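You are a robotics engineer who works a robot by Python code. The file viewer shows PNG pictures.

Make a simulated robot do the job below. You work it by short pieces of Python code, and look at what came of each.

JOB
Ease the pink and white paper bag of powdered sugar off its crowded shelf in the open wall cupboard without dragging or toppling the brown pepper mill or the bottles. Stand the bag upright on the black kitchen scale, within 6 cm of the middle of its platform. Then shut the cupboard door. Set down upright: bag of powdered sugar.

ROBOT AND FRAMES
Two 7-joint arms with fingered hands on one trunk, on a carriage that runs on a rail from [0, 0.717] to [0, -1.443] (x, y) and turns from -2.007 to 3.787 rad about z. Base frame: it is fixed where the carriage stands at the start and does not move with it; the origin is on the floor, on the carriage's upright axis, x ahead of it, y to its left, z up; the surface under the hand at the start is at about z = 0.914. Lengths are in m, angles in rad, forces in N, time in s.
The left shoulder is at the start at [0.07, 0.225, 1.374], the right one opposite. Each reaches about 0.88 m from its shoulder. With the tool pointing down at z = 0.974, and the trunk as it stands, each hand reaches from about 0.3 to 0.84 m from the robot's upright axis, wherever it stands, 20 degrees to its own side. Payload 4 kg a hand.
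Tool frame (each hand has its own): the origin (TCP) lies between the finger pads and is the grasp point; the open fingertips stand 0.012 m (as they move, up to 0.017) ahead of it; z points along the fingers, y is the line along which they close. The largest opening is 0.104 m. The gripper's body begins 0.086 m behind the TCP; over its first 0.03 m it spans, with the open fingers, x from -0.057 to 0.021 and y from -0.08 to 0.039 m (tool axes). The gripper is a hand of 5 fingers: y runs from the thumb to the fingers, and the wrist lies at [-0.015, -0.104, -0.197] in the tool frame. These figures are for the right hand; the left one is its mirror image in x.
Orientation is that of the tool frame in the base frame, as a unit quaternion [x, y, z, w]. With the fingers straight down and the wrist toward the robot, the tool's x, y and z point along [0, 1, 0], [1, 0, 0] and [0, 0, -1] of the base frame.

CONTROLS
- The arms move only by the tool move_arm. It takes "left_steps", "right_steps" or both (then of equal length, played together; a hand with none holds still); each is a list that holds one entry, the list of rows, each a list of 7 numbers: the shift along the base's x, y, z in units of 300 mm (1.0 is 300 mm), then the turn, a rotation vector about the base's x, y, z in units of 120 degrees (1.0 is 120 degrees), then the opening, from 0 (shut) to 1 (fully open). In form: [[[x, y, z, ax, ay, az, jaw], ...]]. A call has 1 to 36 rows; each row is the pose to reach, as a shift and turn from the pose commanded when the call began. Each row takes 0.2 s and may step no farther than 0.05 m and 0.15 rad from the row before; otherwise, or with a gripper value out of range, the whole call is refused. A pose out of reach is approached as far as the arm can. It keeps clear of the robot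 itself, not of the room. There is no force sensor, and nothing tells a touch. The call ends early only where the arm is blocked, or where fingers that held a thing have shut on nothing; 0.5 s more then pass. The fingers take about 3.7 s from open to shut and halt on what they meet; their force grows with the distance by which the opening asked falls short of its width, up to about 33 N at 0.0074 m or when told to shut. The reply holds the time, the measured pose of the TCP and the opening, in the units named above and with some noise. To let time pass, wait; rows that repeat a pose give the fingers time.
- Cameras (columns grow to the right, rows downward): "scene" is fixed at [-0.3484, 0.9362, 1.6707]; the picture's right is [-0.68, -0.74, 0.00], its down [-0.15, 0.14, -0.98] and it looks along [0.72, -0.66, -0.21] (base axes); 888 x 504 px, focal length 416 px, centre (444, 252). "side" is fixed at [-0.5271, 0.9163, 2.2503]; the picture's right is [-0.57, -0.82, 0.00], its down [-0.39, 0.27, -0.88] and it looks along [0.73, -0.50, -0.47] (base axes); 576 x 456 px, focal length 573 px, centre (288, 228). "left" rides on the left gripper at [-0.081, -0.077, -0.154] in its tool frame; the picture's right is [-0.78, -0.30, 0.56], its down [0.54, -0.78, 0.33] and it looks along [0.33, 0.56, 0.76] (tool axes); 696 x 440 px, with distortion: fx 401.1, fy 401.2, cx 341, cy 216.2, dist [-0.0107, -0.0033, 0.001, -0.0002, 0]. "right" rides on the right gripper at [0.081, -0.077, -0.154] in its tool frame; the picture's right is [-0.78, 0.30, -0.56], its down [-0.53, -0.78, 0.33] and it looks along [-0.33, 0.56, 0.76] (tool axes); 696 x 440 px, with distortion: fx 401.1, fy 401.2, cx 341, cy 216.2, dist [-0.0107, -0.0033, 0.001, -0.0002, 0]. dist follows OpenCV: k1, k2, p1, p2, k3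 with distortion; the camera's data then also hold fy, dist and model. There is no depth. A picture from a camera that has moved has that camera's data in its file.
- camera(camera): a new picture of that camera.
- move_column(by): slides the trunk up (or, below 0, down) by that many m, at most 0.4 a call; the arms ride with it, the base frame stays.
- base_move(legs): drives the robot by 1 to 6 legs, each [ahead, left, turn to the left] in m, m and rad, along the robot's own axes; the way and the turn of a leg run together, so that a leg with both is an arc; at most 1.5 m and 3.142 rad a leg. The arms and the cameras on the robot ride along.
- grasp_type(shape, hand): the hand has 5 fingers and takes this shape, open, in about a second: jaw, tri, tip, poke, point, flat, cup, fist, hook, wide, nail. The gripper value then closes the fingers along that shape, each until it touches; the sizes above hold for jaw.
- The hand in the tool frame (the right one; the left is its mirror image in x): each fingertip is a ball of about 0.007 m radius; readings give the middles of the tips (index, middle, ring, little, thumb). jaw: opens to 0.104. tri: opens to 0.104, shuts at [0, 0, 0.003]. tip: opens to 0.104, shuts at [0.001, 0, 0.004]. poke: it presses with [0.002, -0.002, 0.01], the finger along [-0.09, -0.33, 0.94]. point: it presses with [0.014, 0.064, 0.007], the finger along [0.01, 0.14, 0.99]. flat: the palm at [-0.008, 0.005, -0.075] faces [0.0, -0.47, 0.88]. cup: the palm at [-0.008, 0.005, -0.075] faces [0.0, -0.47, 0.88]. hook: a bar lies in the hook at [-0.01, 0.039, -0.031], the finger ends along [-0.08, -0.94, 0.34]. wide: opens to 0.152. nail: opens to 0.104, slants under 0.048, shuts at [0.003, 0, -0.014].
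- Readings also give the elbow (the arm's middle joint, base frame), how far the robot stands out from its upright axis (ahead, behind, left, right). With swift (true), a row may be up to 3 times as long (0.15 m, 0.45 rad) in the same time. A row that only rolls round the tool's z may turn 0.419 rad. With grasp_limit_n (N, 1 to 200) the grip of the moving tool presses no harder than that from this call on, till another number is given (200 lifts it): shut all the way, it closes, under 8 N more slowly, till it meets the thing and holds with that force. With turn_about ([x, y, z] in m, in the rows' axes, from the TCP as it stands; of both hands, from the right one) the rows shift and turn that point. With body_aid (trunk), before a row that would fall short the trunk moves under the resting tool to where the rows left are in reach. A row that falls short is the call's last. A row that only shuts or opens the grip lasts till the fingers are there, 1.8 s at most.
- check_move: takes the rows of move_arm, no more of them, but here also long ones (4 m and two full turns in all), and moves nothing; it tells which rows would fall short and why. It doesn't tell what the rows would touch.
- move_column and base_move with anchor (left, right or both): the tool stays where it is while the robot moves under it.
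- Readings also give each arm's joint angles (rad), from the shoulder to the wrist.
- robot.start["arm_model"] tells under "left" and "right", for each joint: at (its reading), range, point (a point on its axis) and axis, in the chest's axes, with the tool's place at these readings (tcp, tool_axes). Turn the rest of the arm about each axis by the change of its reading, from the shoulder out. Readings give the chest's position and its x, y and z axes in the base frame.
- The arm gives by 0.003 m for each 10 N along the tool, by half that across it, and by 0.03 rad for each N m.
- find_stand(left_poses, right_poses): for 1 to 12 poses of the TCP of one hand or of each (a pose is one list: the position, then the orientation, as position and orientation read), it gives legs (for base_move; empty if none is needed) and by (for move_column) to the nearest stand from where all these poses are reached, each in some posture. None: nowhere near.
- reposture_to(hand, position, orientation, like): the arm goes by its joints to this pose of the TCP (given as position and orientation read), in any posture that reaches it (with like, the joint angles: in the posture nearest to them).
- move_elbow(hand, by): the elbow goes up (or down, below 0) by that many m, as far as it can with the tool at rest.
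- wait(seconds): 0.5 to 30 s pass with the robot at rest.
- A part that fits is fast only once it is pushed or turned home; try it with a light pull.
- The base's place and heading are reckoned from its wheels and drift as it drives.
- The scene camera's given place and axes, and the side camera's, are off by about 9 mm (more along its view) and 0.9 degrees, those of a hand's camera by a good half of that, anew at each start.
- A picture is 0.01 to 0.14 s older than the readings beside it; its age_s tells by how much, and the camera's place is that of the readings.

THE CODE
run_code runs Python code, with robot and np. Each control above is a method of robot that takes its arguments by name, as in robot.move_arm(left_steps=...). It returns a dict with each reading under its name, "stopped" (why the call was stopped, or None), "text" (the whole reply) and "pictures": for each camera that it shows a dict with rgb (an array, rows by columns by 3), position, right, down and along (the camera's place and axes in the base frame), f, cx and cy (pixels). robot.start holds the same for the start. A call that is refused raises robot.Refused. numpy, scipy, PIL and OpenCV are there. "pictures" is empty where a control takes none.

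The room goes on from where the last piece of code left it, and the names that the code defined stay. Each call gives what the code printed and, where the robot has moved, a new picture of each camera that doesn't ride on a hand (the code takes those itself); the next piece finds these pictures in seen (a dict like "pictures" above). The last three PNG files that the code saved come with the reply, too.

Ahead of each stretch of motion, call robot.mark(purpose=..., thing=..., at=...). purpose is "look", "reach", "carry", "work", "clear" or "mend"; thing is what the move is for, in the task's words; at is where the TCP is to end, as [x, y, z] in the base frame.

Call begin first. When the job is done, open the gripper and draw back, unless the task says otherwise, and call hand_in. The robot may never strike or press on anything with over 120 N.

Request:
begin()

```text
The code runs in /workdir/runs/start0.
clock: 0.0
left_position: [0.3874, 0.4719, 0.9807]
left_orientation: [0.708, 0.706, 0.0, 0.001]
left_width: 0.1037
left_shape: jaw
left_fingertips: [[-0.0058, 0.0576, 0.0036], [0.0109, 0.059, 0.0043], [0.0283, 0.0604, 0.0005], [0.0434, 0.0568, -0.0191], [-0.0008, -0.0589, 0.002]]
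left_joint angles: [-0.442, 0.634, 0.527, 2.004, 0.846, -1.147, -0.133]
left_elbow: [-0.032, 0.4325, 1.1243]
right_position: [0.6246, 0.0408, 0.9803]
right_orientation: [0.707, 0.707, 0.0, 0.0]
right_width: 0.1038
right_shape: jaw
right_fingertips: [[0.0061, 0.0586, 0.0034], [-0.0112, 0.0588, 0.0043], [-0.0274, 0.0586, 0.0004], [-0.0435, 0.0566, -0.0195], [-0.0002, -0.0594, 0.002]]
right_joint angles: [1.187, 0.155, -1.611, 1.3, -2.56, 1.187, -1.766]
right_elbow: [0.3836, -0.2576, 1.2447]
trunk travel left (down, up): [-0.869, 0.071]
robot x, y, heading: [-0.0015, 0.0005, 0.001]
stands out: [0.7, 0.228, 0.937, 1.663]
chest position: [0.0005, 0.0003, 1.374]
chest axes: [[1.0, 0.0, 0.0], [0.0, 1.0, 0.0], [0.0, 0.0, 1.0]]
at 0 s; pictures: scene, side
```

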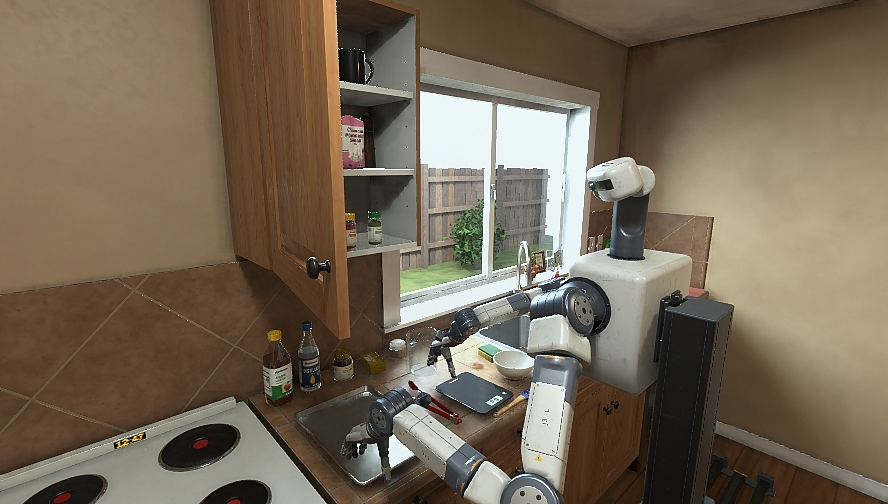

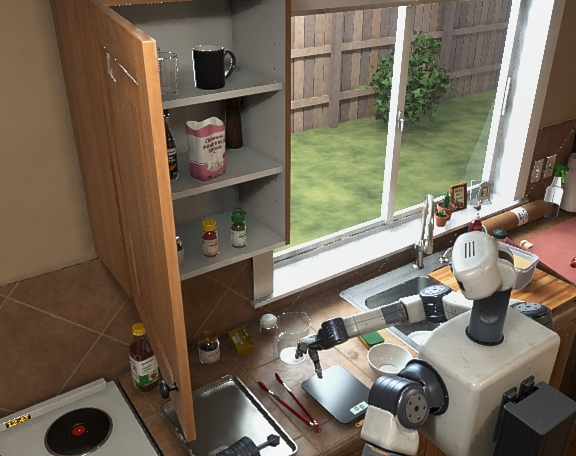

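```python
from PIL import Image
import json
st=robot.start
print(st.keys())
for k,v in st.items():
    if k not in('pictures','text'): print(k,v)
P={}
for c in ['scene','side','left','right']:
    r=robot.camera(camera=c)
    P[c]=r['pictures'][c]
    print(c,{k:v for k,v in P[c].items() if k!='rgb'})
    Image.fromarray(P[c]['rgb']).save(f'{c}0.png')
def crop(p,box,s,name):
    im=Image.fromarray(p['rgb']).crop(box)
    im=im.resize((im.width*s,im.height*s),Image.BICUBIC); im.save(name)
crop(P['scene'],(280,0,480,280),4,'a.png')
crop(P['side'],(120,30,320,300),4,'b.png')
```

```text
dict_keys(['stopped', 'text', 'clock', 'left_position', 'left_orientation', 'left_width', 'left_shape', 'left_fingertips', 'left_joint angles', 'left_elbow', 'right_position', 'right_orientation', 'right_width', 'right_shape', 'right_fingertips', 'right_joint angles', 'right_elbow', 'trunk travel left (down, up)', 'robot x, y, heading', 'stands out', 'chest position', 'chest axes', 'pictures', 'arm_model'])
stopped None
clock 0.0
left_position [0.3874, 0.4719, 0.9807]
left_orientation [0.708, 0.706, 0.0, 0.001]
left_width 0.1037
left_shape jaw
left_fingertips [[-0.0058, 0.0576, 0.0036], [0.0109, 0.059, 0.0043], [0.0283, 0.0604, 0.0005], [0.0434, 0.0568, -0.0191], [-0.0008, -0.0589, 0.002]]
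left_joint angles [-0.442, 0.634, 0.527, 2.004, 0.846, -1.147, -0.133]
left_elbow [-0.032, 0.4325, 1.1243]
right_position [0.6246, 0.0408, 0.9803]
right_orientation [0.707, 0.707, 0.0, 0.0]
right_width 0.1038
right_shape jaw
right_fingertips [[0.0061, 0.0586, 0.0034], [-0.0112, 0.0588, 0.0043], [-0.0274, 0.0586, 0.0004], [-0.0435, 0.0566, -0.0195], [-0.0002, -0.0594, 0.002]]
right_joint angles [1.187, 0.155, -1.611, 1.3, -2.56, 1.187, -1.766]
right_elbow [0.3836, -0.2576, 1.2447]
trunk travel left (down, up) [-0.869, 0.071]
robot x, y, heading [-0.0015, 0.0005, 0.001]
stands out [0.7, 0.228, 0.937, 1.663]
chest position [0.0005, 0.0003, 1.374]
chest axes [[1.0, 0.0, 0.0], [0.0, 1.0, 0.0], [0.0, 0.0, 1.0]]
arm_model {'left': {'at': [-0.44209, 0.63286, 0.52779, 2.00346, 0.84718, -1.14633, -0.13282], 'range': [[-1.15192, 2.96706], [-0.40143, 2.56563], [-2.56563, 2.56563], [0.03491, 2.51327], [-2.86234, 2.86234], [-2.00713, 2.00713], [-3.00197, 3.00197]], 'point': [[0.07, 0.155, 0.0], [0.07, 0.225, 0.0], [0.0348, 0.2853, -0.0743], [-0.0291, 0.4342, -0.2498], [0.0715, 0.4607, -0.2419], [0.2824, 0.487, -0.1952], [0.3155, 0.487, -0.2391]], 'axis': [[0.0, -1.0, 0.0], [0.9039, 0.0, -0.4278], [0.3449, -0.5915, 0.7288], [0.2367, -0.6966, -0.6773], [-0.9692, -0.1207, -0.2146], [0.1059, -0.9912, 0.079], [-0.6017, -0.0007, 0.7987]], 'slides': [False, False, False, False, False, False, False], 'tcp': [0.3868, 0.4721, -0.3925], 'tool_axes': [[-0.0001, 1.0, 0.0008], [1.0, 0.0001, -0.0001], [-0.0001, 0.0008, -1.0]]}, 'right': {'at': [1.18647, 0.15568, -1.61059, 1.29957, -2.56022, 1.18682, -1.76627], 'range': [[-1.15192, 2.96706], [-0.40143, 2.56563], [-2.56563, 2.56563], [0.03491, 2.51327], [-2.86234, 2.86234], [-2.00713, 2.00713], [-3.00197, 3.00197]], 'point': [[0.07, -0.155, 0.0], [0.07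, -0.225, 0.0], [0.1634, -0.2408, -0.0378], [0.3839, -0.258, -0.1278], [0.4387, -0.1731, -0.154], [0.5191, 0.0248, -0.1955], [0.5522, 0.0248, -0.2394]], 'axis': [[0.0, -1.0, 0.0], [-0.3749, 0.0, -0.9271], [0.9159, -0.155, -0.3703], [0.3803, 0.0394, 0.924], [0.3693, 0.9095, -0.1907], [-0.7835, 0.1944, -0.5902], [0.6017, 0.0001, -0.7987]], 'slides': [False, False, False, False, False, False, False], 'tcp': [0.6235, 0.0398, -0.3927], 'tool_axes': [[0.0001, 1.0, 0.0002], [1.0, -0.0001, -0.0002], [-0.0002, 0.0002, -1.0]]}}
scene {'position': array([-0.3484,  0.9362,  1.6707]), 'right': array([-0.6766, -0.7363,  0.    ]), 'down': array([-0.1521,  0.1398, -0.9784]), 'along': array([ 0.7204, -0.662 , -0.2066]), 'f': 415.7, 'cx': 444.0, 'cy': 252.0, 'age_s': 0.033}
side {'position': array([-0.5271,  0.9163,  2.2503]), 'right': array([-0.5673, -0.8235,  0.    ]), 'down': array([-0.3859,  0.2658, -0.8834]), 'along': array([ 0.7275, -0.5012, -0.4685]), 'f': 573.3, 'cx': 288.0, 'cy': 228.0, 'age_s': 0.032}
left {'position': array([0.3088, 0.3908, 1.1367]), 'right': array([-0.2966, -0.7755, -0.5573]), 'down': array([-0.7766,  0.5356, -0.3317]), 'along': array([ 0.5557,  0.3343, -0.7612]), 'f': 401.1, 'cx': 341.0, 'cy': 216.2, 'fy': 401.2, 'dist': array([-0.0107, -0.0033,  0.001 , -0.0002,  0.    ]), 'model': 'radial', 'age_s': 0.053}
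right {'position': array([0.547 , 0.1209, 1.1343]), 'right': array([ 0.2945, -0.7771,  0.5561]), 'down': array([-0.7783, -0.5327, -0.3322]), 'along': array([ 0.5544, -0.335 , -0.7618]), 'f': 401.1, 'cx': 341.0, 'cy': 216.2, 'fy': 401.2, 'dist': array([-0.0107, -0.0033,  0.001 , -0.0002,  0.    ]), 'model': 'radial', 'age_s': 0.044}
at 0 s; pictures: right0.png, a.png, b.png
```

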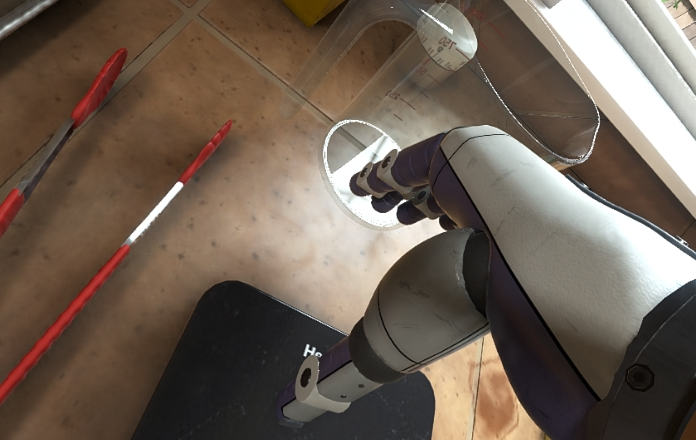

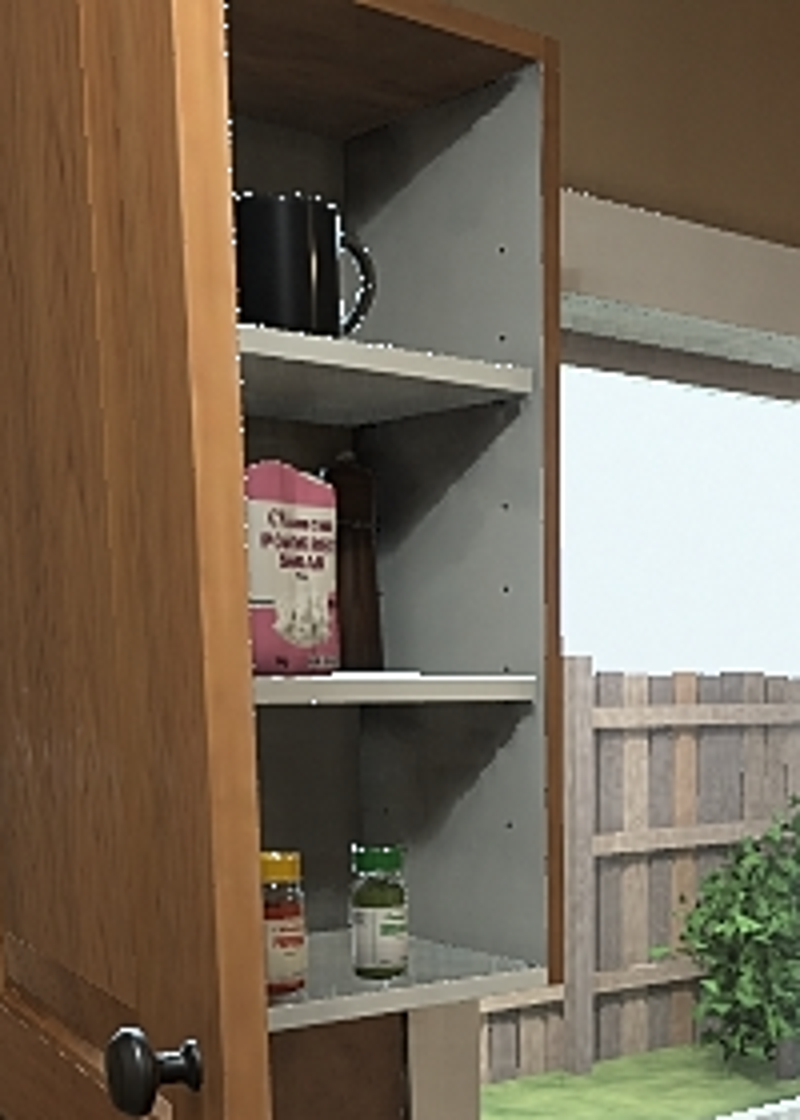

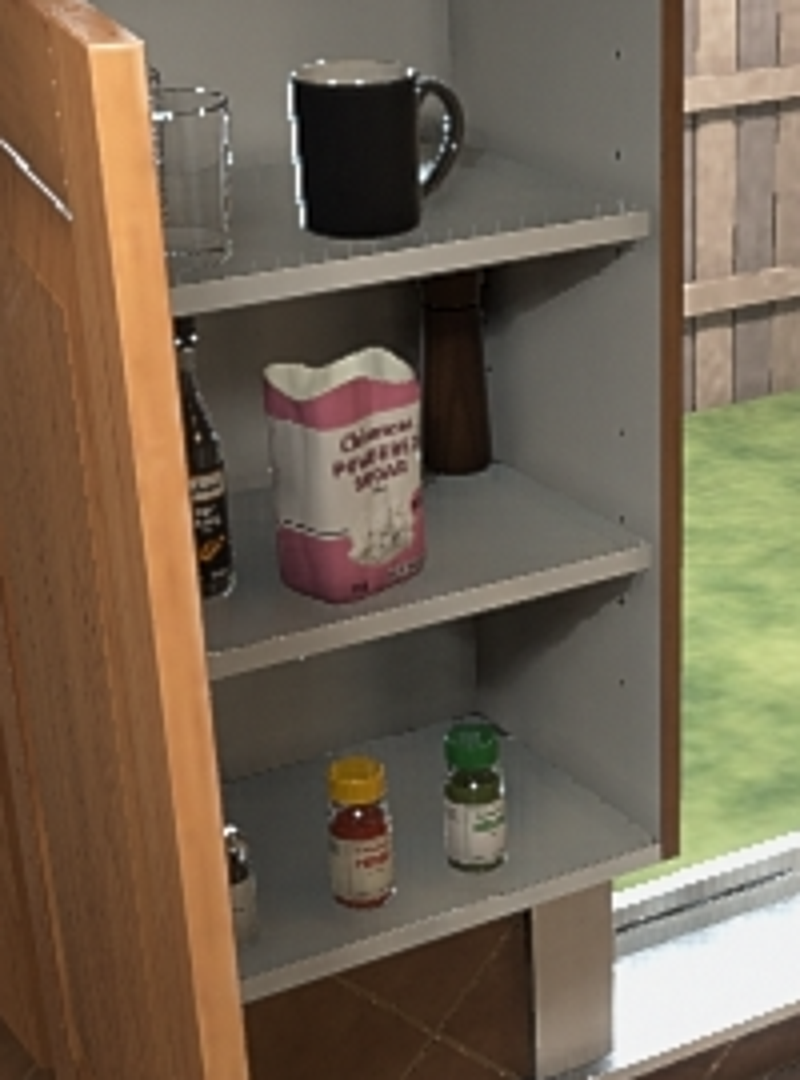

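```python
import cv2
from scipy.spatial.transform import Rotation as R
def ray(p,u,v):
    if 'dist' in p:
        K=np.array([[p['f'],0,p['cx']],[0,p['fy'],p['cy']],[0,0,1]])
        x,y=cv2.undistortPoints(np.array([[[u,v]]],float),K,np.array(p['dist']))[0,0]
    else:
        x,y=(u-p['cx'])/p['f'],(v-p['cy'])/p['f']
    d=x*np.array(p['right'])+y*np.array(p['down'])+np.array(p['along'])
    return np.array(p['position']),d/np.linalg.norm(d)
def tri(*obs):
    A=np.zeros((3,3));b=np.zeros(3);rs=[]
    for p,u,v in obs:
        o,d=ray(p,u,v);M=np.eye(3)-np.outer(d,d);A+=M;b+=M@o;rs.append((o,M))
    X=np.linalg.solve(A,b)
    return X.round(4),[round(float(np.linalg.norm(M@(X-o))),4) for o,M in rs]
def hit(p,u,v,ax,val):
    o,d=ray(p,u,v);return (o+d*(val-o[ax])/d[ax]).round(4)
def proj(p,X):
    d=np.array(X)-p['position'];z=d@p['along']
    return np.array([p['cx']+p['f']*(d@p['right'])/z,p['cy']+p['f']*(d@p['down'])/z])
S,D=P['scene'],P['side']
a=lambda x,y:(S,280+x/4-.5,y/4-.5)
b=lambda x,y:(D,120+x/4-.5,30+y/4-.5)
print('mid shelf front right top',tri(a(535,677),b(650,543)))
print('top shelf front right top',tri(a(531,369),b(648,212)))
print('bottom front right top',tri(a(546,968),b(660,845)))
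print('side wall bottom outer',tri(a(563,984),b(680,857)))
print('green cap',tri(a(378,848),b(472,735)))
print('yellow cap',tri(a(277,853),b(357,768)))
print('bag top front right',tri(a(333,484),b(417,380)))
print('bag bottom front right',tri(a(341,672),b(425,570)))
print('bag text sugar',tri(a(302,560),b(381,476)))
print('back right corner mid',tri(a(360,933),b(477,712)))
crop(S,(200,180,400,360),5,'a.png')
crop(D,(100,280,300,456),5,'b.png')
crop(D,(240,290,440,456),5,'c.png')
```

```text
mid shelf front right top (array([0.7183, 0.0841, 1.6556]), [0.0045, 0.0045])
top shelf front right top (array([0.7119, 0.0886, 1.8881]), [0.0045, 0.0045])
bottom front right top (array([0.7077, 0.0845, 1.4193]), [0.0053, 0.0053])
side wall bottom outer (array([0.7076, 0.0666, 1.4034]), [0.0054, 0.0054])
green cap (array([0.76  , 0.2101, 1.5242]), [0.0051, 0.0051])
yellow cap (array([0.7523, 0.3047, 1.5284]), [0.0044, 0.0044])
bag top front right (array([0.7461, 0.2466, 1.7951]), [0.0055, 0.0055])
bag bottom front right (array([0.753 , 0.2432, 1.6603]), [0.0042, 0.0042])
bag text sugar (array([0.7372, 0.2809, 1.7397]), [0.0052, 0.0052])
back right corner mid (array([0.9927, 0.079 , 1.4136]), [0.0081, 0.0081])
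at 0 s; pictures: a.png, b.png, c.png
```

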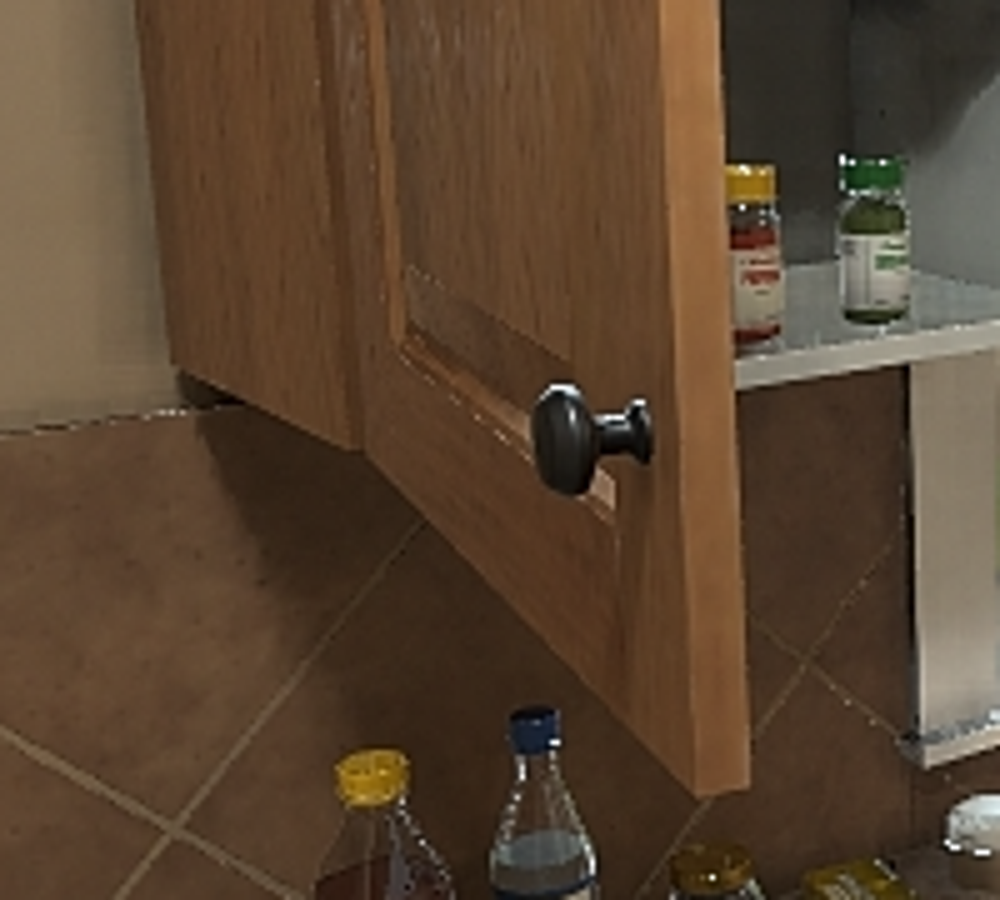

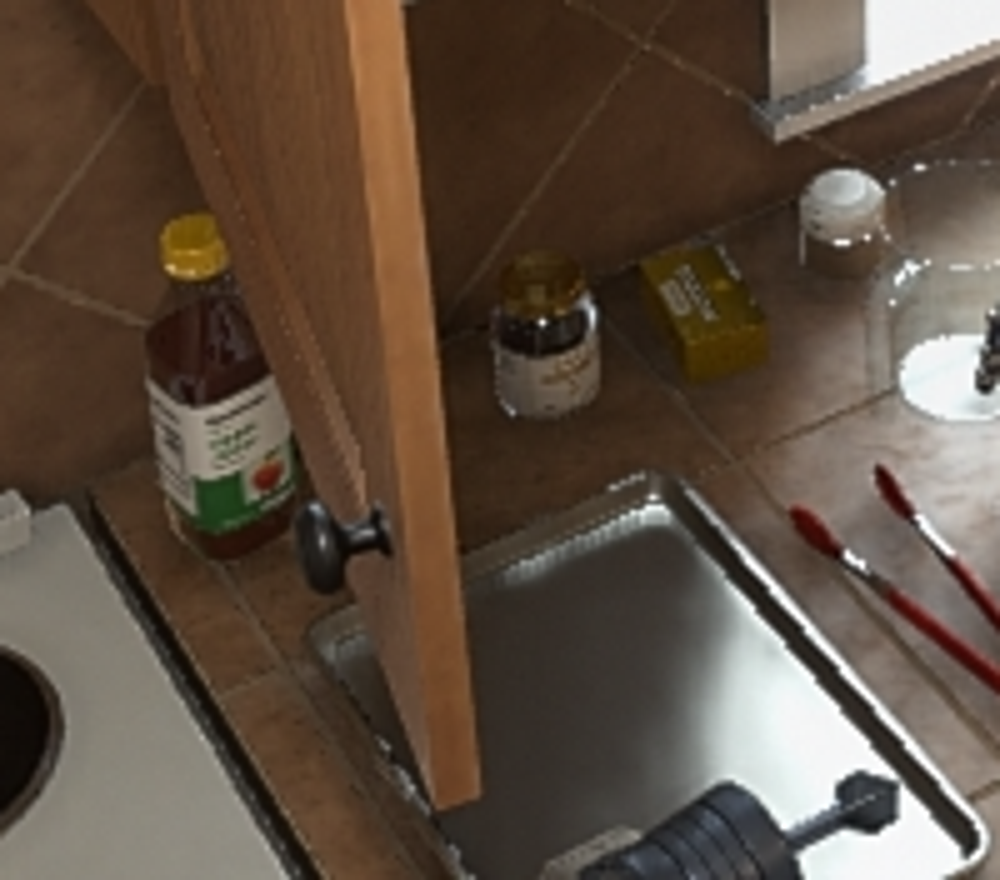

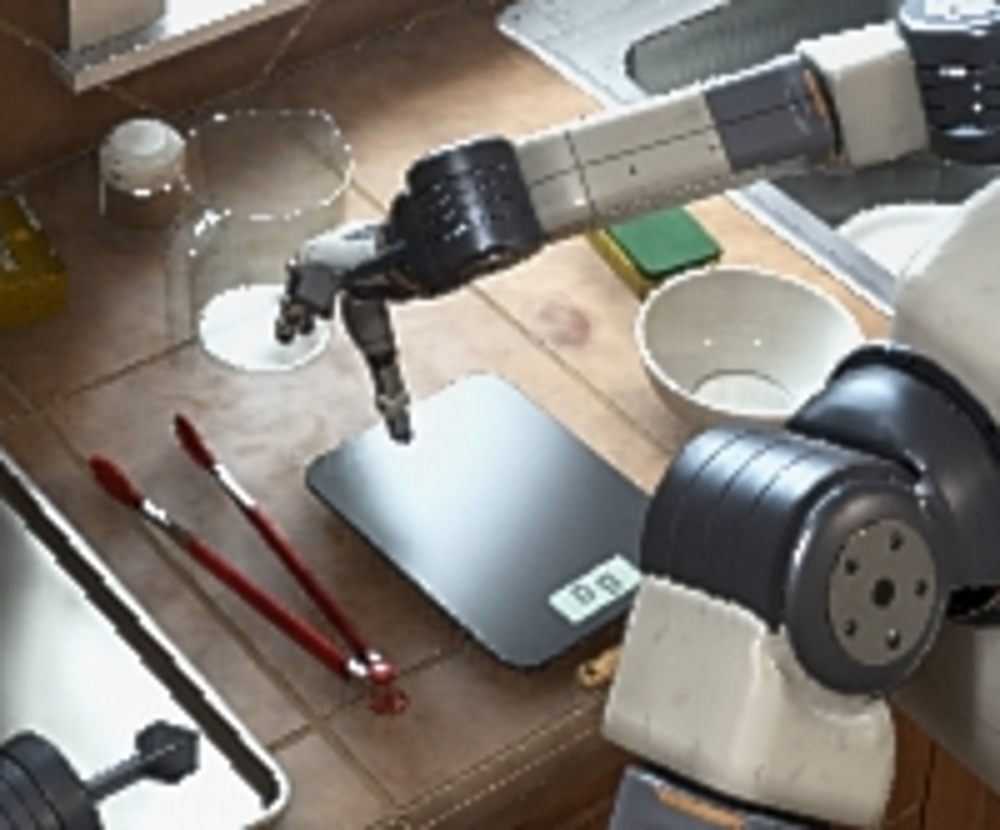

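```python
a=lambda x,y:(S,200+x/5-.5,180+y/5-.5)
b=lambda x,y:(D,100+x/5-.5,280+y/5-.5)
c=lambda x,y:(D,240+x/5-.5,290+y/5-.5)
print('door bottom outer',tri(a(695,797),b(436,810)))
print('door bottom inner',tri(a(749,787),b(481,797)))
print('knob',tri(a(565,440),b(320,545)))
print('knob base',tri(a(643,432),b(383,530)))
print('hinge bottom',tri(a(362,450),b(165,85)))
print('window sill',tri(a(925,768),b(778,141)))
print('yellow cap',tri(a(372,768),b(192,235)))
for n,X in [('rthumb',[0.6246-.059,0.0408,0.978]),('rindex',[0.6246+.059,0.047,0.977]),('lthumb',[0.3874-.059,0.472,0.978]),('lindex',[0.3874+.059,0.466,0.977])]:
    print(n,proj(S,X),proj(D,X))
for xy in [(305,470),(485,370),(520,672)]:
    print(hit(*c(*xy),2,0.935))
crop(S,(400,300,560,440),6,'a.png')
crop(S,(300,370,460,504),6,'b.png')
Image.fromarray(P['left']['rgb']).save('c.png')
```

```text
door bottom outer (array([0.1984, 0.6483, 1.4077]), [0.0041, 0.0041])
door bottom inner (array([0.1951, 0.6316, 1.407 ]), [0.0041, 0.0041])
knob (array([0.2363, 0.6653, 1.5167]), [0.0037, 0.0037])
knob base (array([0.2306, 0.643 , 1.5165]), [0.0033, 0.0033])
hinge bottom (array([0.7014, 0.5597, 1.4079]), [0.0052, 0.0052])
window sill (array([0.9724, 0.0396, 1.0004]), [0.0075, 0.0075])
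yellow cap (array([0.9091, 0.4968, 1.1525]), [0.0058, 0.0058])
rthumb [456.18515946 375.29314833] [319.67119213 375.12103928]
rindex [431.73451085 363.9783482 ] [296.70234031 355.83422236]
lthumb [392.53163015 477.98156145] [240.48366948 496.80869578]
lindex [366.47713186 451.15313363] [220.03178735 463.79628627]
[0.6068 0.0859 0.935 ]
[ 0.6154 -0.0703  0.935 ]
[0.3961 0.0795 0.935 ]
at 0 s; pictures: a.png, b.png, c.png
```

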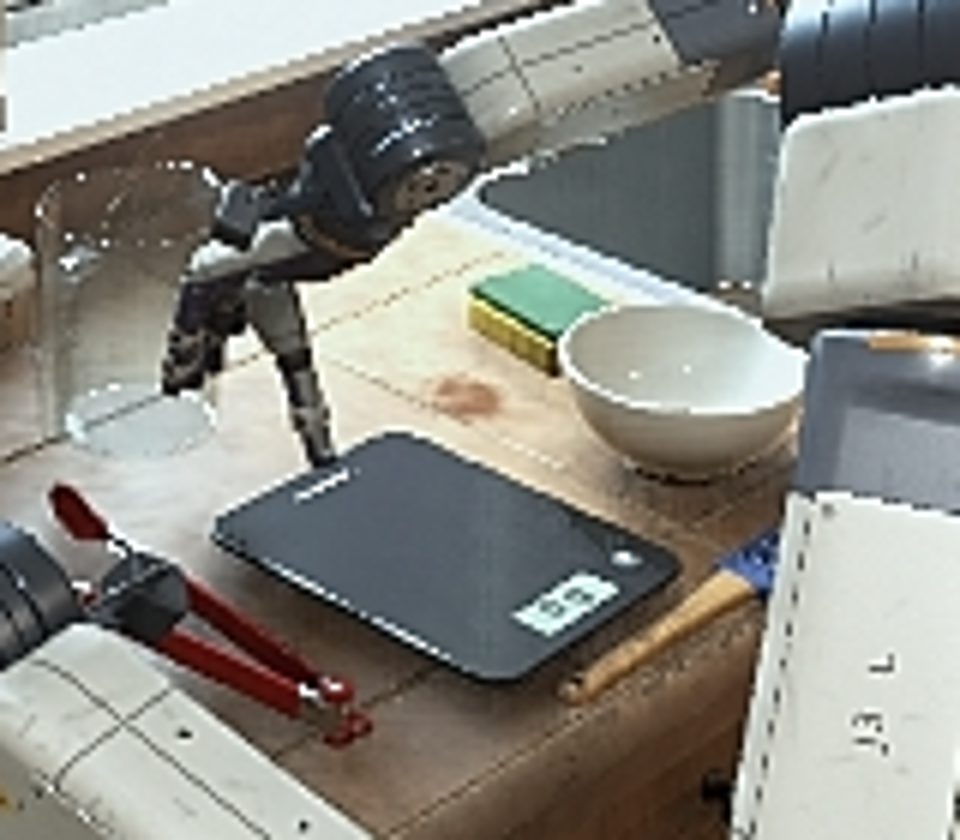

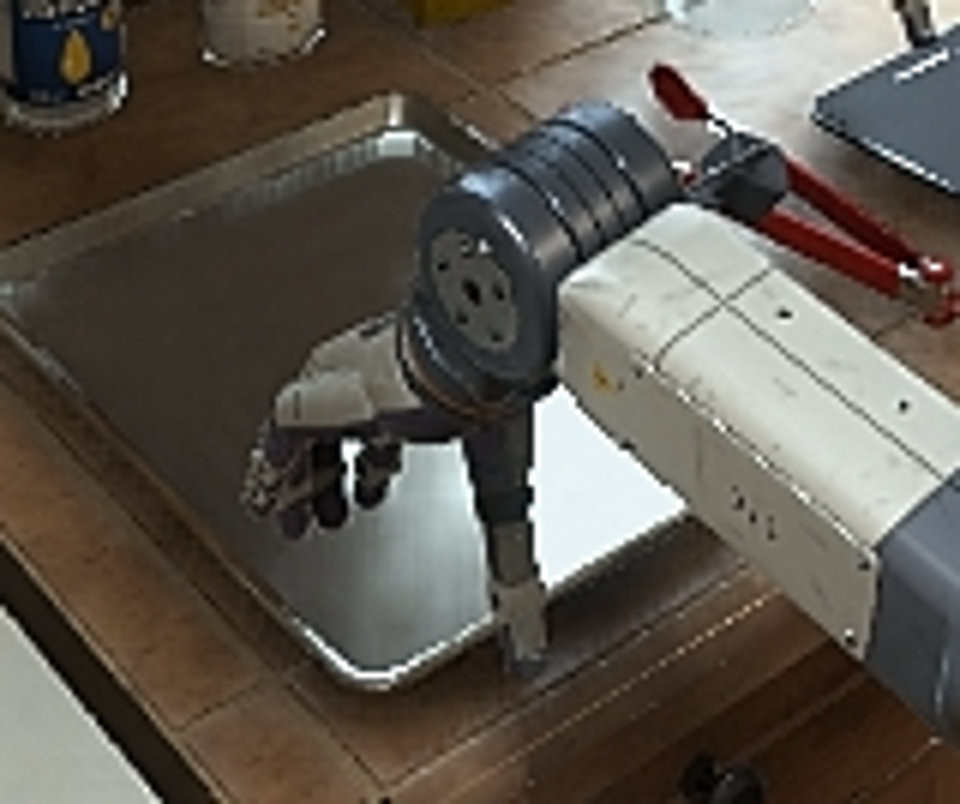

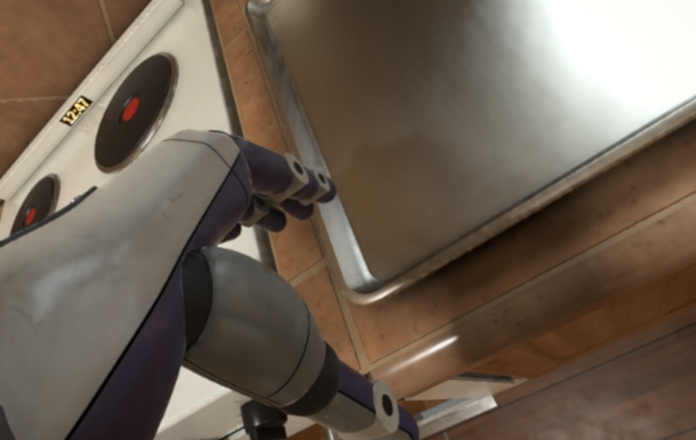

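```python
# average several frames to cut the grain
def avg(c,n=6):
    ps=[robot.camera(camera=c)['pictures'][c] for i in range(n)]
    p=dict(ps[0]);p['rgb']=np.mean([q['rgb'].astype(float) for q in ps],0).round().astype(np.uint8)
    for k in ['position','right','down','along']: p[k]=np.mean([q[k] for q in ps],0)
    return p
S=avg('scene');D=avg('side')
crop(D,(155,95,255,195),10,'a.png')
crop(S,(325,100,405,180),12,'b.png')
```

```text
at 0 s; pictures: a.png, b.png
```

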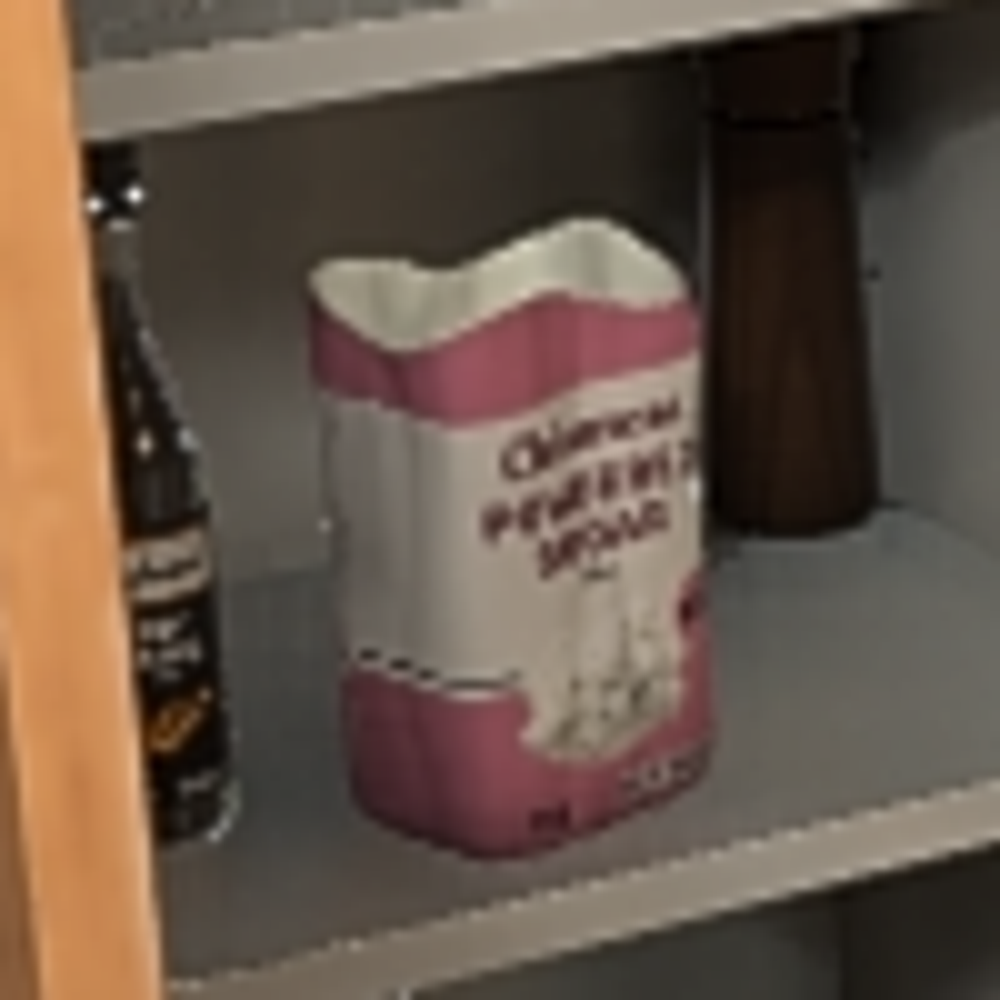

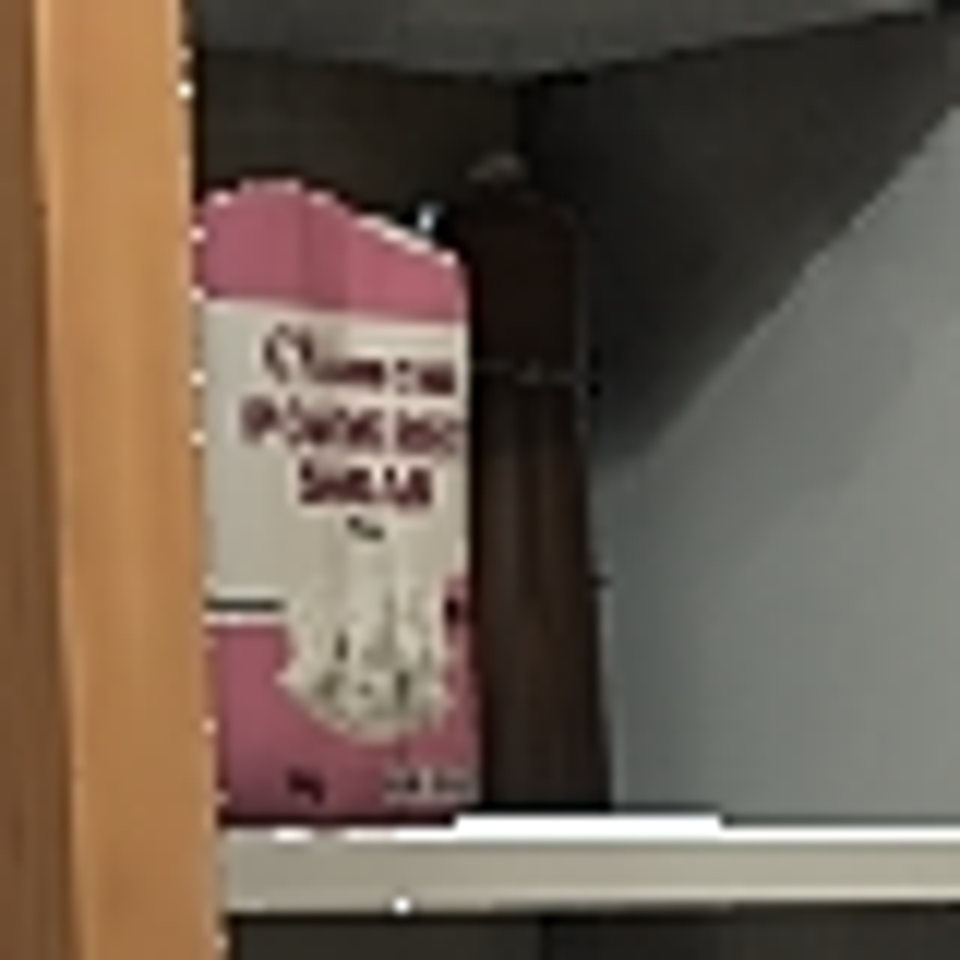

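```python
from scipy.optimize import least_squares
def px(x0,y0,s): return lambda x,y:(x0+x/s-.5,y0+y/s-.5)
a1=px(280,0,4);b1=px(120,30,4);a2=px(200,180,5);b2=px(100,280,5);c2=px(240,290,5);a3=px(400,300,6);a4=px(300,370,6);b5=px(155,95,10);a5=px(325,100,12)
CAM={'S':S,'D':D,'R0':P['right'],'L0':P['left']}
GRP={'S':'S','D':'D','R0':'R','L0':'L'}
OBS={
'midFR':{'S':a1(535,677),'D':b1(650,543)},
'topFR':{'S':a1(531,369),'D':b1(648,212)},
'botFR':{'S':a1(546,968),'D':b1(660,845)},
'sideBO':{'S':a1(563,984),'D':b1(680,857)},
'gcap':{'S':a1(378,848),'D':b1(472,735)},
'doorBO':{'S':a2(695,797),'D':b2(436,810)},
'doorBI':{'S':a2(749,787),'D':b2(481,797)},
'knob':{'S':a2(565,440),'D':b2(320,545)},
'hinge':{'S':a2(362,450),'D':b2(165,85)},
'sill':{'S':a2(925,768),'D':b2(778,141)},
'ycap':{'S':a2(372,768),'D':b2(192,235)},
'bagdot':{'S':a5(366,528),'D':b5(600,573)},
'bag1kg':{'S':a5(305,785),'D':b5(550,820)},
'bagred':{'S':a5(456,610),'D':b5(692,610)},
'bagC':{'S':a5(280,355),'D':b5(515,460)},
'disp':{'S':a3(566,605),'D':c2(596,589)},
'tong1':{'S':a3(58,487),'D':c2(95,460),'R0':(123,50)},
'tongring':{'S':a3(347,728),'D':c2(388,700)},
'scaleBL':{'S':a3(214,530),'D':c2(305,474),'R0':(216,284)},
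'stain':{'S':a3(467,395),'D':c2(562,323)},
'jug':{'S':a3(141,420),'D':c2(265,328),'R0':(368,174)},
'rthumb':{'S':a3(322,458),'D':c2(401,434),'R0':(293,412)},
'lthumb':{'S':a4(524,660)},
'trayFL':{'S':a4(370,683),'L0':(362,298)},
}
KNOWN={'rthumb':([0.6240-.0594,0.0402,0.9787],0.002),'lthumb':([0.387-.059,0.4715,0.979],0.002)}
ZK={'stain':(0.914,0.002)}
def adj(p,e):
    q=dict(p);M=np.array([p['right'],p['down'],p['along']]).T
    u,_,vt=np.linalg.svd(M);M=u@vt
    M2=M@R.from_rotvec(e[3:]).as_matrix()
    q['position']=np.array(p['position'])+M@e[:3];q['right'],q['down'],q['along']=M2.T
    return q
def proj(p,X):
    d=np.array(X)-p['position'];z=d@p['along'];x=(d@p['right'])/z;y=(d@p['down'])/z
    if 'dist' in p:
        k1,k2,p1,p2,k3=p['dist'];r2=x*x+y*y;f=1+k1*r2+k2*r2*r2
        x,y=x*f+2*p1*x*y+p2*(r2+2*x*x),y*f+p1*(r2+2*y*y)+2*p2*x*y
    return np.array([p['cx']+p['f']*x,p['cy']+p.get('fy',p['f'])*y])
G=['S','D','R','L']
def bundle():
    names=list(OBS)
    X0=[KNOWN[n][0] if n in KNOWN else tri(*[(CAM[c],*uv) for c,uv in OBS[n].items()])[0] for n in names]
    def f(v,ret=False):
        E={g:v[6*i:6*i+6] for i,g in enumerate(G)}
        C={c:adj(CAM[c],E[GRP[c]]) for c in CAM}
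        X=dict(zip(names,v[24:].reshape(-1,3)));r=[];rr={}
        for n in names:
            for c,uv in OBS[n].items():
                e=proj(C[c],X[n])-uv;rr[n,c]=e.round(1);r+=list(e/(0.6 if c in 'SD' else 2.0))
            if n in KNOWN: r+=list((X[n]-KNOWN[n][0])/KNOWN[n][1])
            if n in ZK: r.append((X[n][2]-ZK[n][0])/ZK[n][1])
        r+=list((X['midFR']-X['topFR'])[:2]/0.002)
        r+=[(X['doorBO'][2]-X['hinge'][2])/0.002,(X['sideBO'][2]-X['hinge'][2])/0.003]
        for g in G:
            k=1 if g in 'SD' else .55
            r+=list(E[g][:3]/(k*np.array([.005,.005,.009])))+list(E[g][3:]/(k*0.01))
        return (E,C,X,rr) if ret else np.array(r)
    s=least_squares(f,np.r_[np.zeros(24),np.ravel(X0)],loss='soft_l1')
    return f(s.x,True)
E,C,X,rr=bundle()
for g in E: print(g,E[g].round(4))
for n in X: print(n,X[n].round(4),{c:tuple(rr[n,c]) for c in OBS[n]})
zs=X['midFR'][2]
for n,xy in [('bag LB',(355,805)),('bag L',(430,840)),('bag LF',(500,858)),('bag F',(620,825)),('bag RF',(710,775)),('bottle front',(175,845)),('bottle right',(236,815)),('mill front',(800,540)),('mill r',(878,510)),('edge',(170,995)),('edge',(1000,775))]:
    print(n,hit(C['D'],*b5(*xy),2,zs))
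for n,xy in [('top LB',(310,275)),('top RB',(590,218)),('top RF',(697,305)),('top F',(550,295)),('top LF',(450,340))]:
    print(n,hit(C['D'],*b5(*xy),2,zs+.14))
for xy in [(200,532),(395,425),(695,562),(497,692)]:
    print('scale',hit(C['S'],*a3(*xy),2,X['disp'][2]))
```

```text
S [ 0.0051  0.0025  0.0067  0.0014  0.0033 -0.0048]
D [ 0.0005 -0.0016  0.0017  0.001  -0.0001 -0.003 ]
R [ 0.0006  0.0029 -0.0046 -0.0006  0.0016 -0.0016]
L [-0.0037 -0.0017  0.0013  0.0016 -0.0024  0.0004]
midFR [0.7203 0.0777 1.6548] {'S': (np.float64(-0.1), np.float64(-0.3)), 'D': (np.float64(-0.0), np.float64(0.2))}
topFR [0.7203 0.0782 1.8871] {'S': (np.float64(-0.0), np.float64(0.2)), 'D': (np.float64(0.1), np.float64(-0.2))}
botFR [0.7105 0.0761 1.4176] {'S': (np.float64(0.1), np.float64(0.0)), 'D': (np.float64(-0.0), np.float64(-0.0))}
sideBO [0.7092 0.0589 1.4024] {'S': (np.float64(0.1), np.float64(-0.1)), 'D': (np.float64(-0.1), np.float64(0.0))}
gcap [0.7654 0.201  1.5214] {'S': (np.float64(-0.0), np.float64(-0.0)), 'D': (np.float64(0.0), np.float64(0.0))}
doorBO [0.2016 0.6406 1.4036] {'S': (np.float64(0.0), np.float64(0.2)), 'D': (np.float64(-0.0), np.float64(-0.1))}
doorBI [0.1973 0.6243 1.4038] {'S': (np.float64(0.0), np.float64(0.0)), 'D': (np.float64(-0.1), np.float64(-0.0))}
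knob [0.2403 0.6578 1.5127] {'S': (np.float64(-0.1), np.float64(-0.0)), 'D': (np.float64(0.2), np.float64(0.0))}
hinge [0.7083 0.5509 1.4029] {'S': (np.float64(0.1), np.float64(-0.2)), 'D': (np.float64(-0.1), np.float64(0.1))}
sill [0.9738 0.0301 0.9984] {'S': (np.float64(0.3), np.float64(0.1)), 'D': (np.float64(-0.3), np.float64(-0.1))}
ycap [0.9186 0.4859 1.1447] {'S': (np.float64(-0.0), np.float64(-0.0)), 'D': (np.float64(0.0), np.float64(0.0))}
bagdot [0.7492 0.2702 1.7264] {'S': (np.float64(-0.1), np.float64(-0.0)), 'D': (np.float64(0.1), np.float64(0.0))}
bag1kg [0.7413 0.2937 1.6651] {'S': (np.float64(0.2), np.float64(0.0)), 'D': (np.float64(-0.1), np.float64(-0.0))}
bagred [0.756  0.2408 1.7079] {'S': (np.float64(0.1), np.float64(0.0)), 'D': (np.float64(-0.1), np.float64(-0.0))}
bagC [0.7409 0.2966 1.7648] {'S': (np.float64(-0.0), np.float64(-0.0)), 'D': (np.float64(0.0), np.float64(0.0))}
disp [ 0.4303 -0.0124  0.9272] {'S': (np.float64(-0.1), np.float64(-0.0)), 'D': (np.float64(0.1), np.float64(0.0))}
tong1 [0.6757 0.1782 0.9645] {'S': (np.float64(-9.3), np.float64(0.4)), 'D': (np.float64(5.8), np.float64(-4.7)), 'R0': (np.float64(-0.4), np.float64(0.2))}
tongring [0.4375 0.1441 0.9206] {'S': (np.float64(0.1), np.float64(0.0)), 'D': (np.float64(-0.1), np.float64(-0.0))}
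scaleBL [0.6109 0.0815 0.9309] {'S': (np.float64(-0.5), np.float64(-0.2)), 'D': (np.float64(-0.2), np.float64(0.1)), 'R0': (np.float64(0.4), np.float64(1.0))}
stain [ 0.6455 -0.1672  0.9141] {'S': (np.float64(-0.1), np.float64(0.0)), 'D': (np.float64(0.1), np.float64(0.0))}
jug [0.7509 0.0149 0.9198] {'S': (np.float64(0.2), np.float64(-0.0)), 'D': (np.float64(-0.0), np.float64(0.7)), 'R0': (np.float64(1.0), np.float64(-0.9))}
rthumb [0.5646 0.0397 0.9786] {'S': (np.float64(0.0), np.float64(-0.2)), 'D': (np.float64(-0.1), np.float64(0.1)), 'R0': (np.float64(-0.2), np.float64(-0.0))}
lthumb [0.3281 0.4731 0.9782] {'S': (np.float64(0.2), np.float64(-0.2))}
trayFL [0.4066 0.4927 0.9284] {'S': (np.float64(0.3), np.float64(0.2)), 'L0': (np.float64(-0.8), np.float64(-0.5))}
bag LB [0.8019 0.3211 1.6548]
bag L [0.7689 0.3153 1.6548]
bag LF [0.7476 0.3055 1.6548]
bag F [0.7497 0.2687 1.6548]
bag RF [0.767  0.2318 1.6548]
bottle front [0.8037 0.3726 1.6548]
bottle right [0.8135 0.3505 1.6548]
mill front [0.9148 0.1191 1.6548]
mill r [0.9246 0.0862 1.6548]
edge [0.716  0.4137 1.6548]
edge [0.7227 0.1664 1.6548]
top LB [0.8227 0.3121 1.7948]
top RB [0.8266 0.2278 1.7948]
top RF [0.7439 0.2407 1.7948]
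top F [0.7725 0.2681 1.7948]
top LF [0.7536 0.3063 1.7948]
scale [0.6175 0.0838 0.9272]
scale [ 0.6311 -0.087   0.9272]
scale [ 0.4101 -0.0981  0.9272]
scale [0.4015 0.0739 0.9272]
at 0 s; pictures: none, as the robot has not moved
```

```python
OBS['tong1'].pop('S')
E,C,X,rr=bundle()
print({n:X[n].round(3) for n in ['midFR','bagdot','knob','disp','hinge','doorBO','sideBO']})
AM=st['arm_model']
def fk(h,q,chest=np.array([0,0,1.374])):
    m=AM[h];Rm=np.eye(3);t=np.zeros(3);pts=[]
    for i in range(7):
        p=np.array(m['point'][i]);ax=np.array(m['axis'][i]);ax/=np.linalg.norm(ax)
        pts.append(Rm@p+t+chest)
        Ri=R.from_rotvec(ax*(q[i]-m['at'][i])).as_matrix()
        t=Rm@(p-Ri@p)+t;Rm=Rm@Ri
    return Rm@np.array(m['tcp'])+t+chest,R.from_matrix(Rm@np.array(m['tool_axes']).T),np.array(pts)
def ik(h,p,Q,q0,chest=np.array([0,0,1.374]),w=0.003):
    lo,hi=np.array(AM[h]['range']).T
    def f(q):
        pp,QQ,_=fk(h,q,chest)
        return np.r_[pp-p,0.3*(QQ*Q.inv()).as_rotvec(),w*(q-q0)]
    s=least_squares(f,np.clip(q0,lo+.021,hi-.021),bounds=(lo+.02,hi-.02))
    return s.x,np.linalg.norm(s.fun[:6])
def sideL(yaw,pitch=0):
    Q0=R.from_matrix(np.array([[0,0,-1],[0,1,0],[1,0,0]]).T)
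    return R.from_euler('z',yaw,degrees=True)*R.from_euler('y',pitch,degrees=True)*Q0
from scipy.spatial.transform import Slerp
from scipy.ndimage import gaussian_filter1d
def path(p0,Q0,wps,n=None,v=0.04,w=0.12,sm=0.06,ease=0.2):
    ps=np.array([p0]+[k[0] for k in wps],float);Qs=R.concatenate([Q0]+[k[1] for k in wps])
    d=[max(np.linalg.norm(ps[i+1]-ps[i])/v,(Qs[i+1]*Qs[i].inv()).magnitude()/w,1e-3) for i in range(len(wps))]
    T=np.r_[0,np.cumsum(d)];tot=T[-1];T/=tot
    s=np.linspace(0,1,401)
    pp=np.array([np.interp(s,T,ps[:,k]) for k in range(3)]).T
    qq=Slerp(T,Qs)(s).as_quat()
    for i in range(1,len(qq)):
        if qq[i]@qq[i-1]<0: qq[i]*=-1
    A=np.c_[pp,qq]
    if sm>0 and len(wps)>1:
        B=np.r_[2*A[0]-A[:0:-1],A,2*A[-1]-A[-2::-1]]
        A=gaussian_filter1d(B,sm*400,axis=0)[400:801]
    if n is None: n=max(2,int(np.ceil(tot/(1-ease))))
    u=(np.arange(n)+.5)/n;vel=np.minimum(1,np.minimum(u,1-u)/ease) if ease>0 else np.ones(n)
    t=np.cumsum(vel)/vel.sum()
    O=np.array([np.interp(t,s,A[:,k]) for k in range(7)]).T
    return [(o[:3],R.from_quat(o[3:])) for o in O]
def rows(p0,Q0,poses,jaw):
    j=np.broadcast_to(jaw,(len(poses),))
    return [[[float(x) for x in np.r_[(p-p0)/0.3,(Q*Q0.inv()).as_rotvec()/np.radians(120),jj]] for (p,Q),jj in zip(poses,j)]]
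def pose(r,h): return np.array(r[h+'_position']),R.from_quat(r[h+'_orientation'])
pL,QL=pose(st,'left');pR,QR=pose(st,'right')
for dz in [0,0.06]:
    ch=np.array([0,0,1.374+dz]);q=np.array(st['left_joint angles'])
    pa=path(pL+[0,0,dz],QL,[([0.62,0.245,1.745],sideL(10)),([0.78,0.274,1.745],sideL(10))],sm=0)
    for i,(p,Q) in enumerate(pa):
        q,e=ik('left',p,Q,q,ch)
        if i%5==0 or i==len(pa)-1: print(i,p.round(3),q.round(2),round(e,4),fk('left',q,ch)[2][[3,5]].round(2).tolist())
pa=path(pL,QL,[([0.62,0.245,1.745],sideL(10)),([0.78,0.274,1.76],sideL(10))],sm=0)
print(robot.check_move(left_steps=rows(pL,QL,pa,1))['text'])
pa=path(pL,QL,[([0.62,0.245,1.685],sideL(10)),([0.78,0.274,1.70],sideL(10))],sm=0)
print(robot.check_move(left_steps=rows(pL,QL,pa,1))['text'])
print('bowl',tri((C['S'],*a3(686,358)),(C['D'],*c2(752,345))))
```

```text
{'midFR': array([0.718, 0.079, 1.655]), 'bagdot': array([0.748, 0.271, 1.727]), 'knob': array([0.239, 0.658, 1.513]), 'disp': array([ 0.428, -0.01 ,  0.93 ]), 'hinge': array([0.707, 0.551, 1.404]), 'doorBO': array([0.201, 0.641, 1.405]), 'sideBO': array([0.707, 0.06 , 1.403])}
0 [0.388 0.471 0.983] [-0.44  0.63  0.53  2.01  0.85 -1.15 -0.13] 0.0 [[-0.03, 0.43, 1.12], [0.28, 0.49, 1.18]]
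5 [0.418 0.442 1.081] [-0.34  0.6   0.63  2.19  0.86 -1.26  0.15] 0.0 [[-0.01, 0.43, 1.11], [0.28, 0.46, 1.25]]
10 [0.472 0.389 1.259] [ 0.08  0.63  0.55  2.42  0.67 -1.52  0.79] 0.0 [[0.11, 0.43, 1.11], [0.28, 0.4, 1.38]]
15 [0.526 0.336 1.438] [ 0.81  0.6   0.04  2.39  0.23 -1.87  1.31] 0.0 [[0.29, 0.42, 1.2], [0.31, 0.3, 1.49]]
20 [0.581 0.283 1.616] [ 1.39  0.33 -0.37  1.98 -0.31 -1.96  1.62] 0.0 [[0.39, 0.33, 1.33], [0.38, 0.19, 1.62]]
25 [0.673 0.255 1.745] [ 1.75  0.08 -0.49  1.21 -0.58 -1.71  2.04] 0.0 [[0.4, 0.24, 1.45], [0.5, 0.12, 1.73]]
30 [0.777 0.273 1.745] [ 1.92 -0.01 -0.5   0.56 -0.59 -1.33  2.29] 0.0 [[0.38, 0.21, 1.51], [0.6, 0.14, 1.73]]
31 [0.78  0.274 1.745] [ 1.93 -0.02 -0.5   0.53 -0.59 -1.31  2.3 ] 0.0 [[0.38, 0.21, 1.51], [0.6, 0.14, 1.73]]
0 [0.388 0.471 1.044] [-0.44  0.63  0.53  2.01  0.85 -1.15 -0.13] 0.0 [[-0.03, 0.43, 1.18], [0.28, 0.49, 1.24]]
5 [0.423 0.438 1.147] [-0.33  0.58  0.63  2.21  0.84 -1.26  0.19] 0.0 [[-0.0, 0.42, 1.17], [0.28, 0.46, 1.32]]
10 [0.481 0.38  1.325] [ 0.12  0.56  0.5   2.44  0.57 -1.52  0.83] 0.0 [[0.12, 0.41, 1.16], [0.28, 0.38, 1.43]]
15 [0.54  0.323 1.502] [ 0.82  0.45 -0.01  2.38 -0.01 -1.85  1.31] 0.0 [[0.31, 0.37, 1.24], [0.33, 0.28, 1.54]]
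20 [0.598 0.266 1.68 ] [ 1.35  0.17 -0.36  1.89 -0.59 -1.88  1.69] 0.0 [[0.4, 0.28, 1.38], [0.41, 0.15, 1.67]]
25 [0.729 0.265 1.745] [ 1.6   0.04 -0.39  1.16 -0.7  -1.55  2.11] 0.0 [[0.41, 0.23, 1.46], [0.55, 0.13, 1.73]]
29 [0.78  0.274 1.745] [ 1.69  0.01 -0.39  0.86 -0.7  -1.39  2.24] 0.0 [[0.41, 0.22, 1.49], [0.6, 0.14, 1.73]]
every row is in reach
left fingertips at the last pose, as now bent (base frame): [[0.772, 0.332, 1.766], [0.773, 0.333, 1.749], [0.769, 0.333, 1.732], [0.751, 0.327, 1.717], [0.792, 0.216, 1.761]]
every row is in reach
left fingertips at the last pose, as now bent (base frame): [[0.772, 0.332, 1.706], [0.773, 0.333, 1.689], [0.769, 0.333, 1.672], [0.751, 0.327, 1.657], [0.792, 0.216, 1.701]]
bowl (array([ 0.4966, -0.1992,  0.9838]), [0.0005, 0.0005])
at 0 s; pictures: scene, side
```

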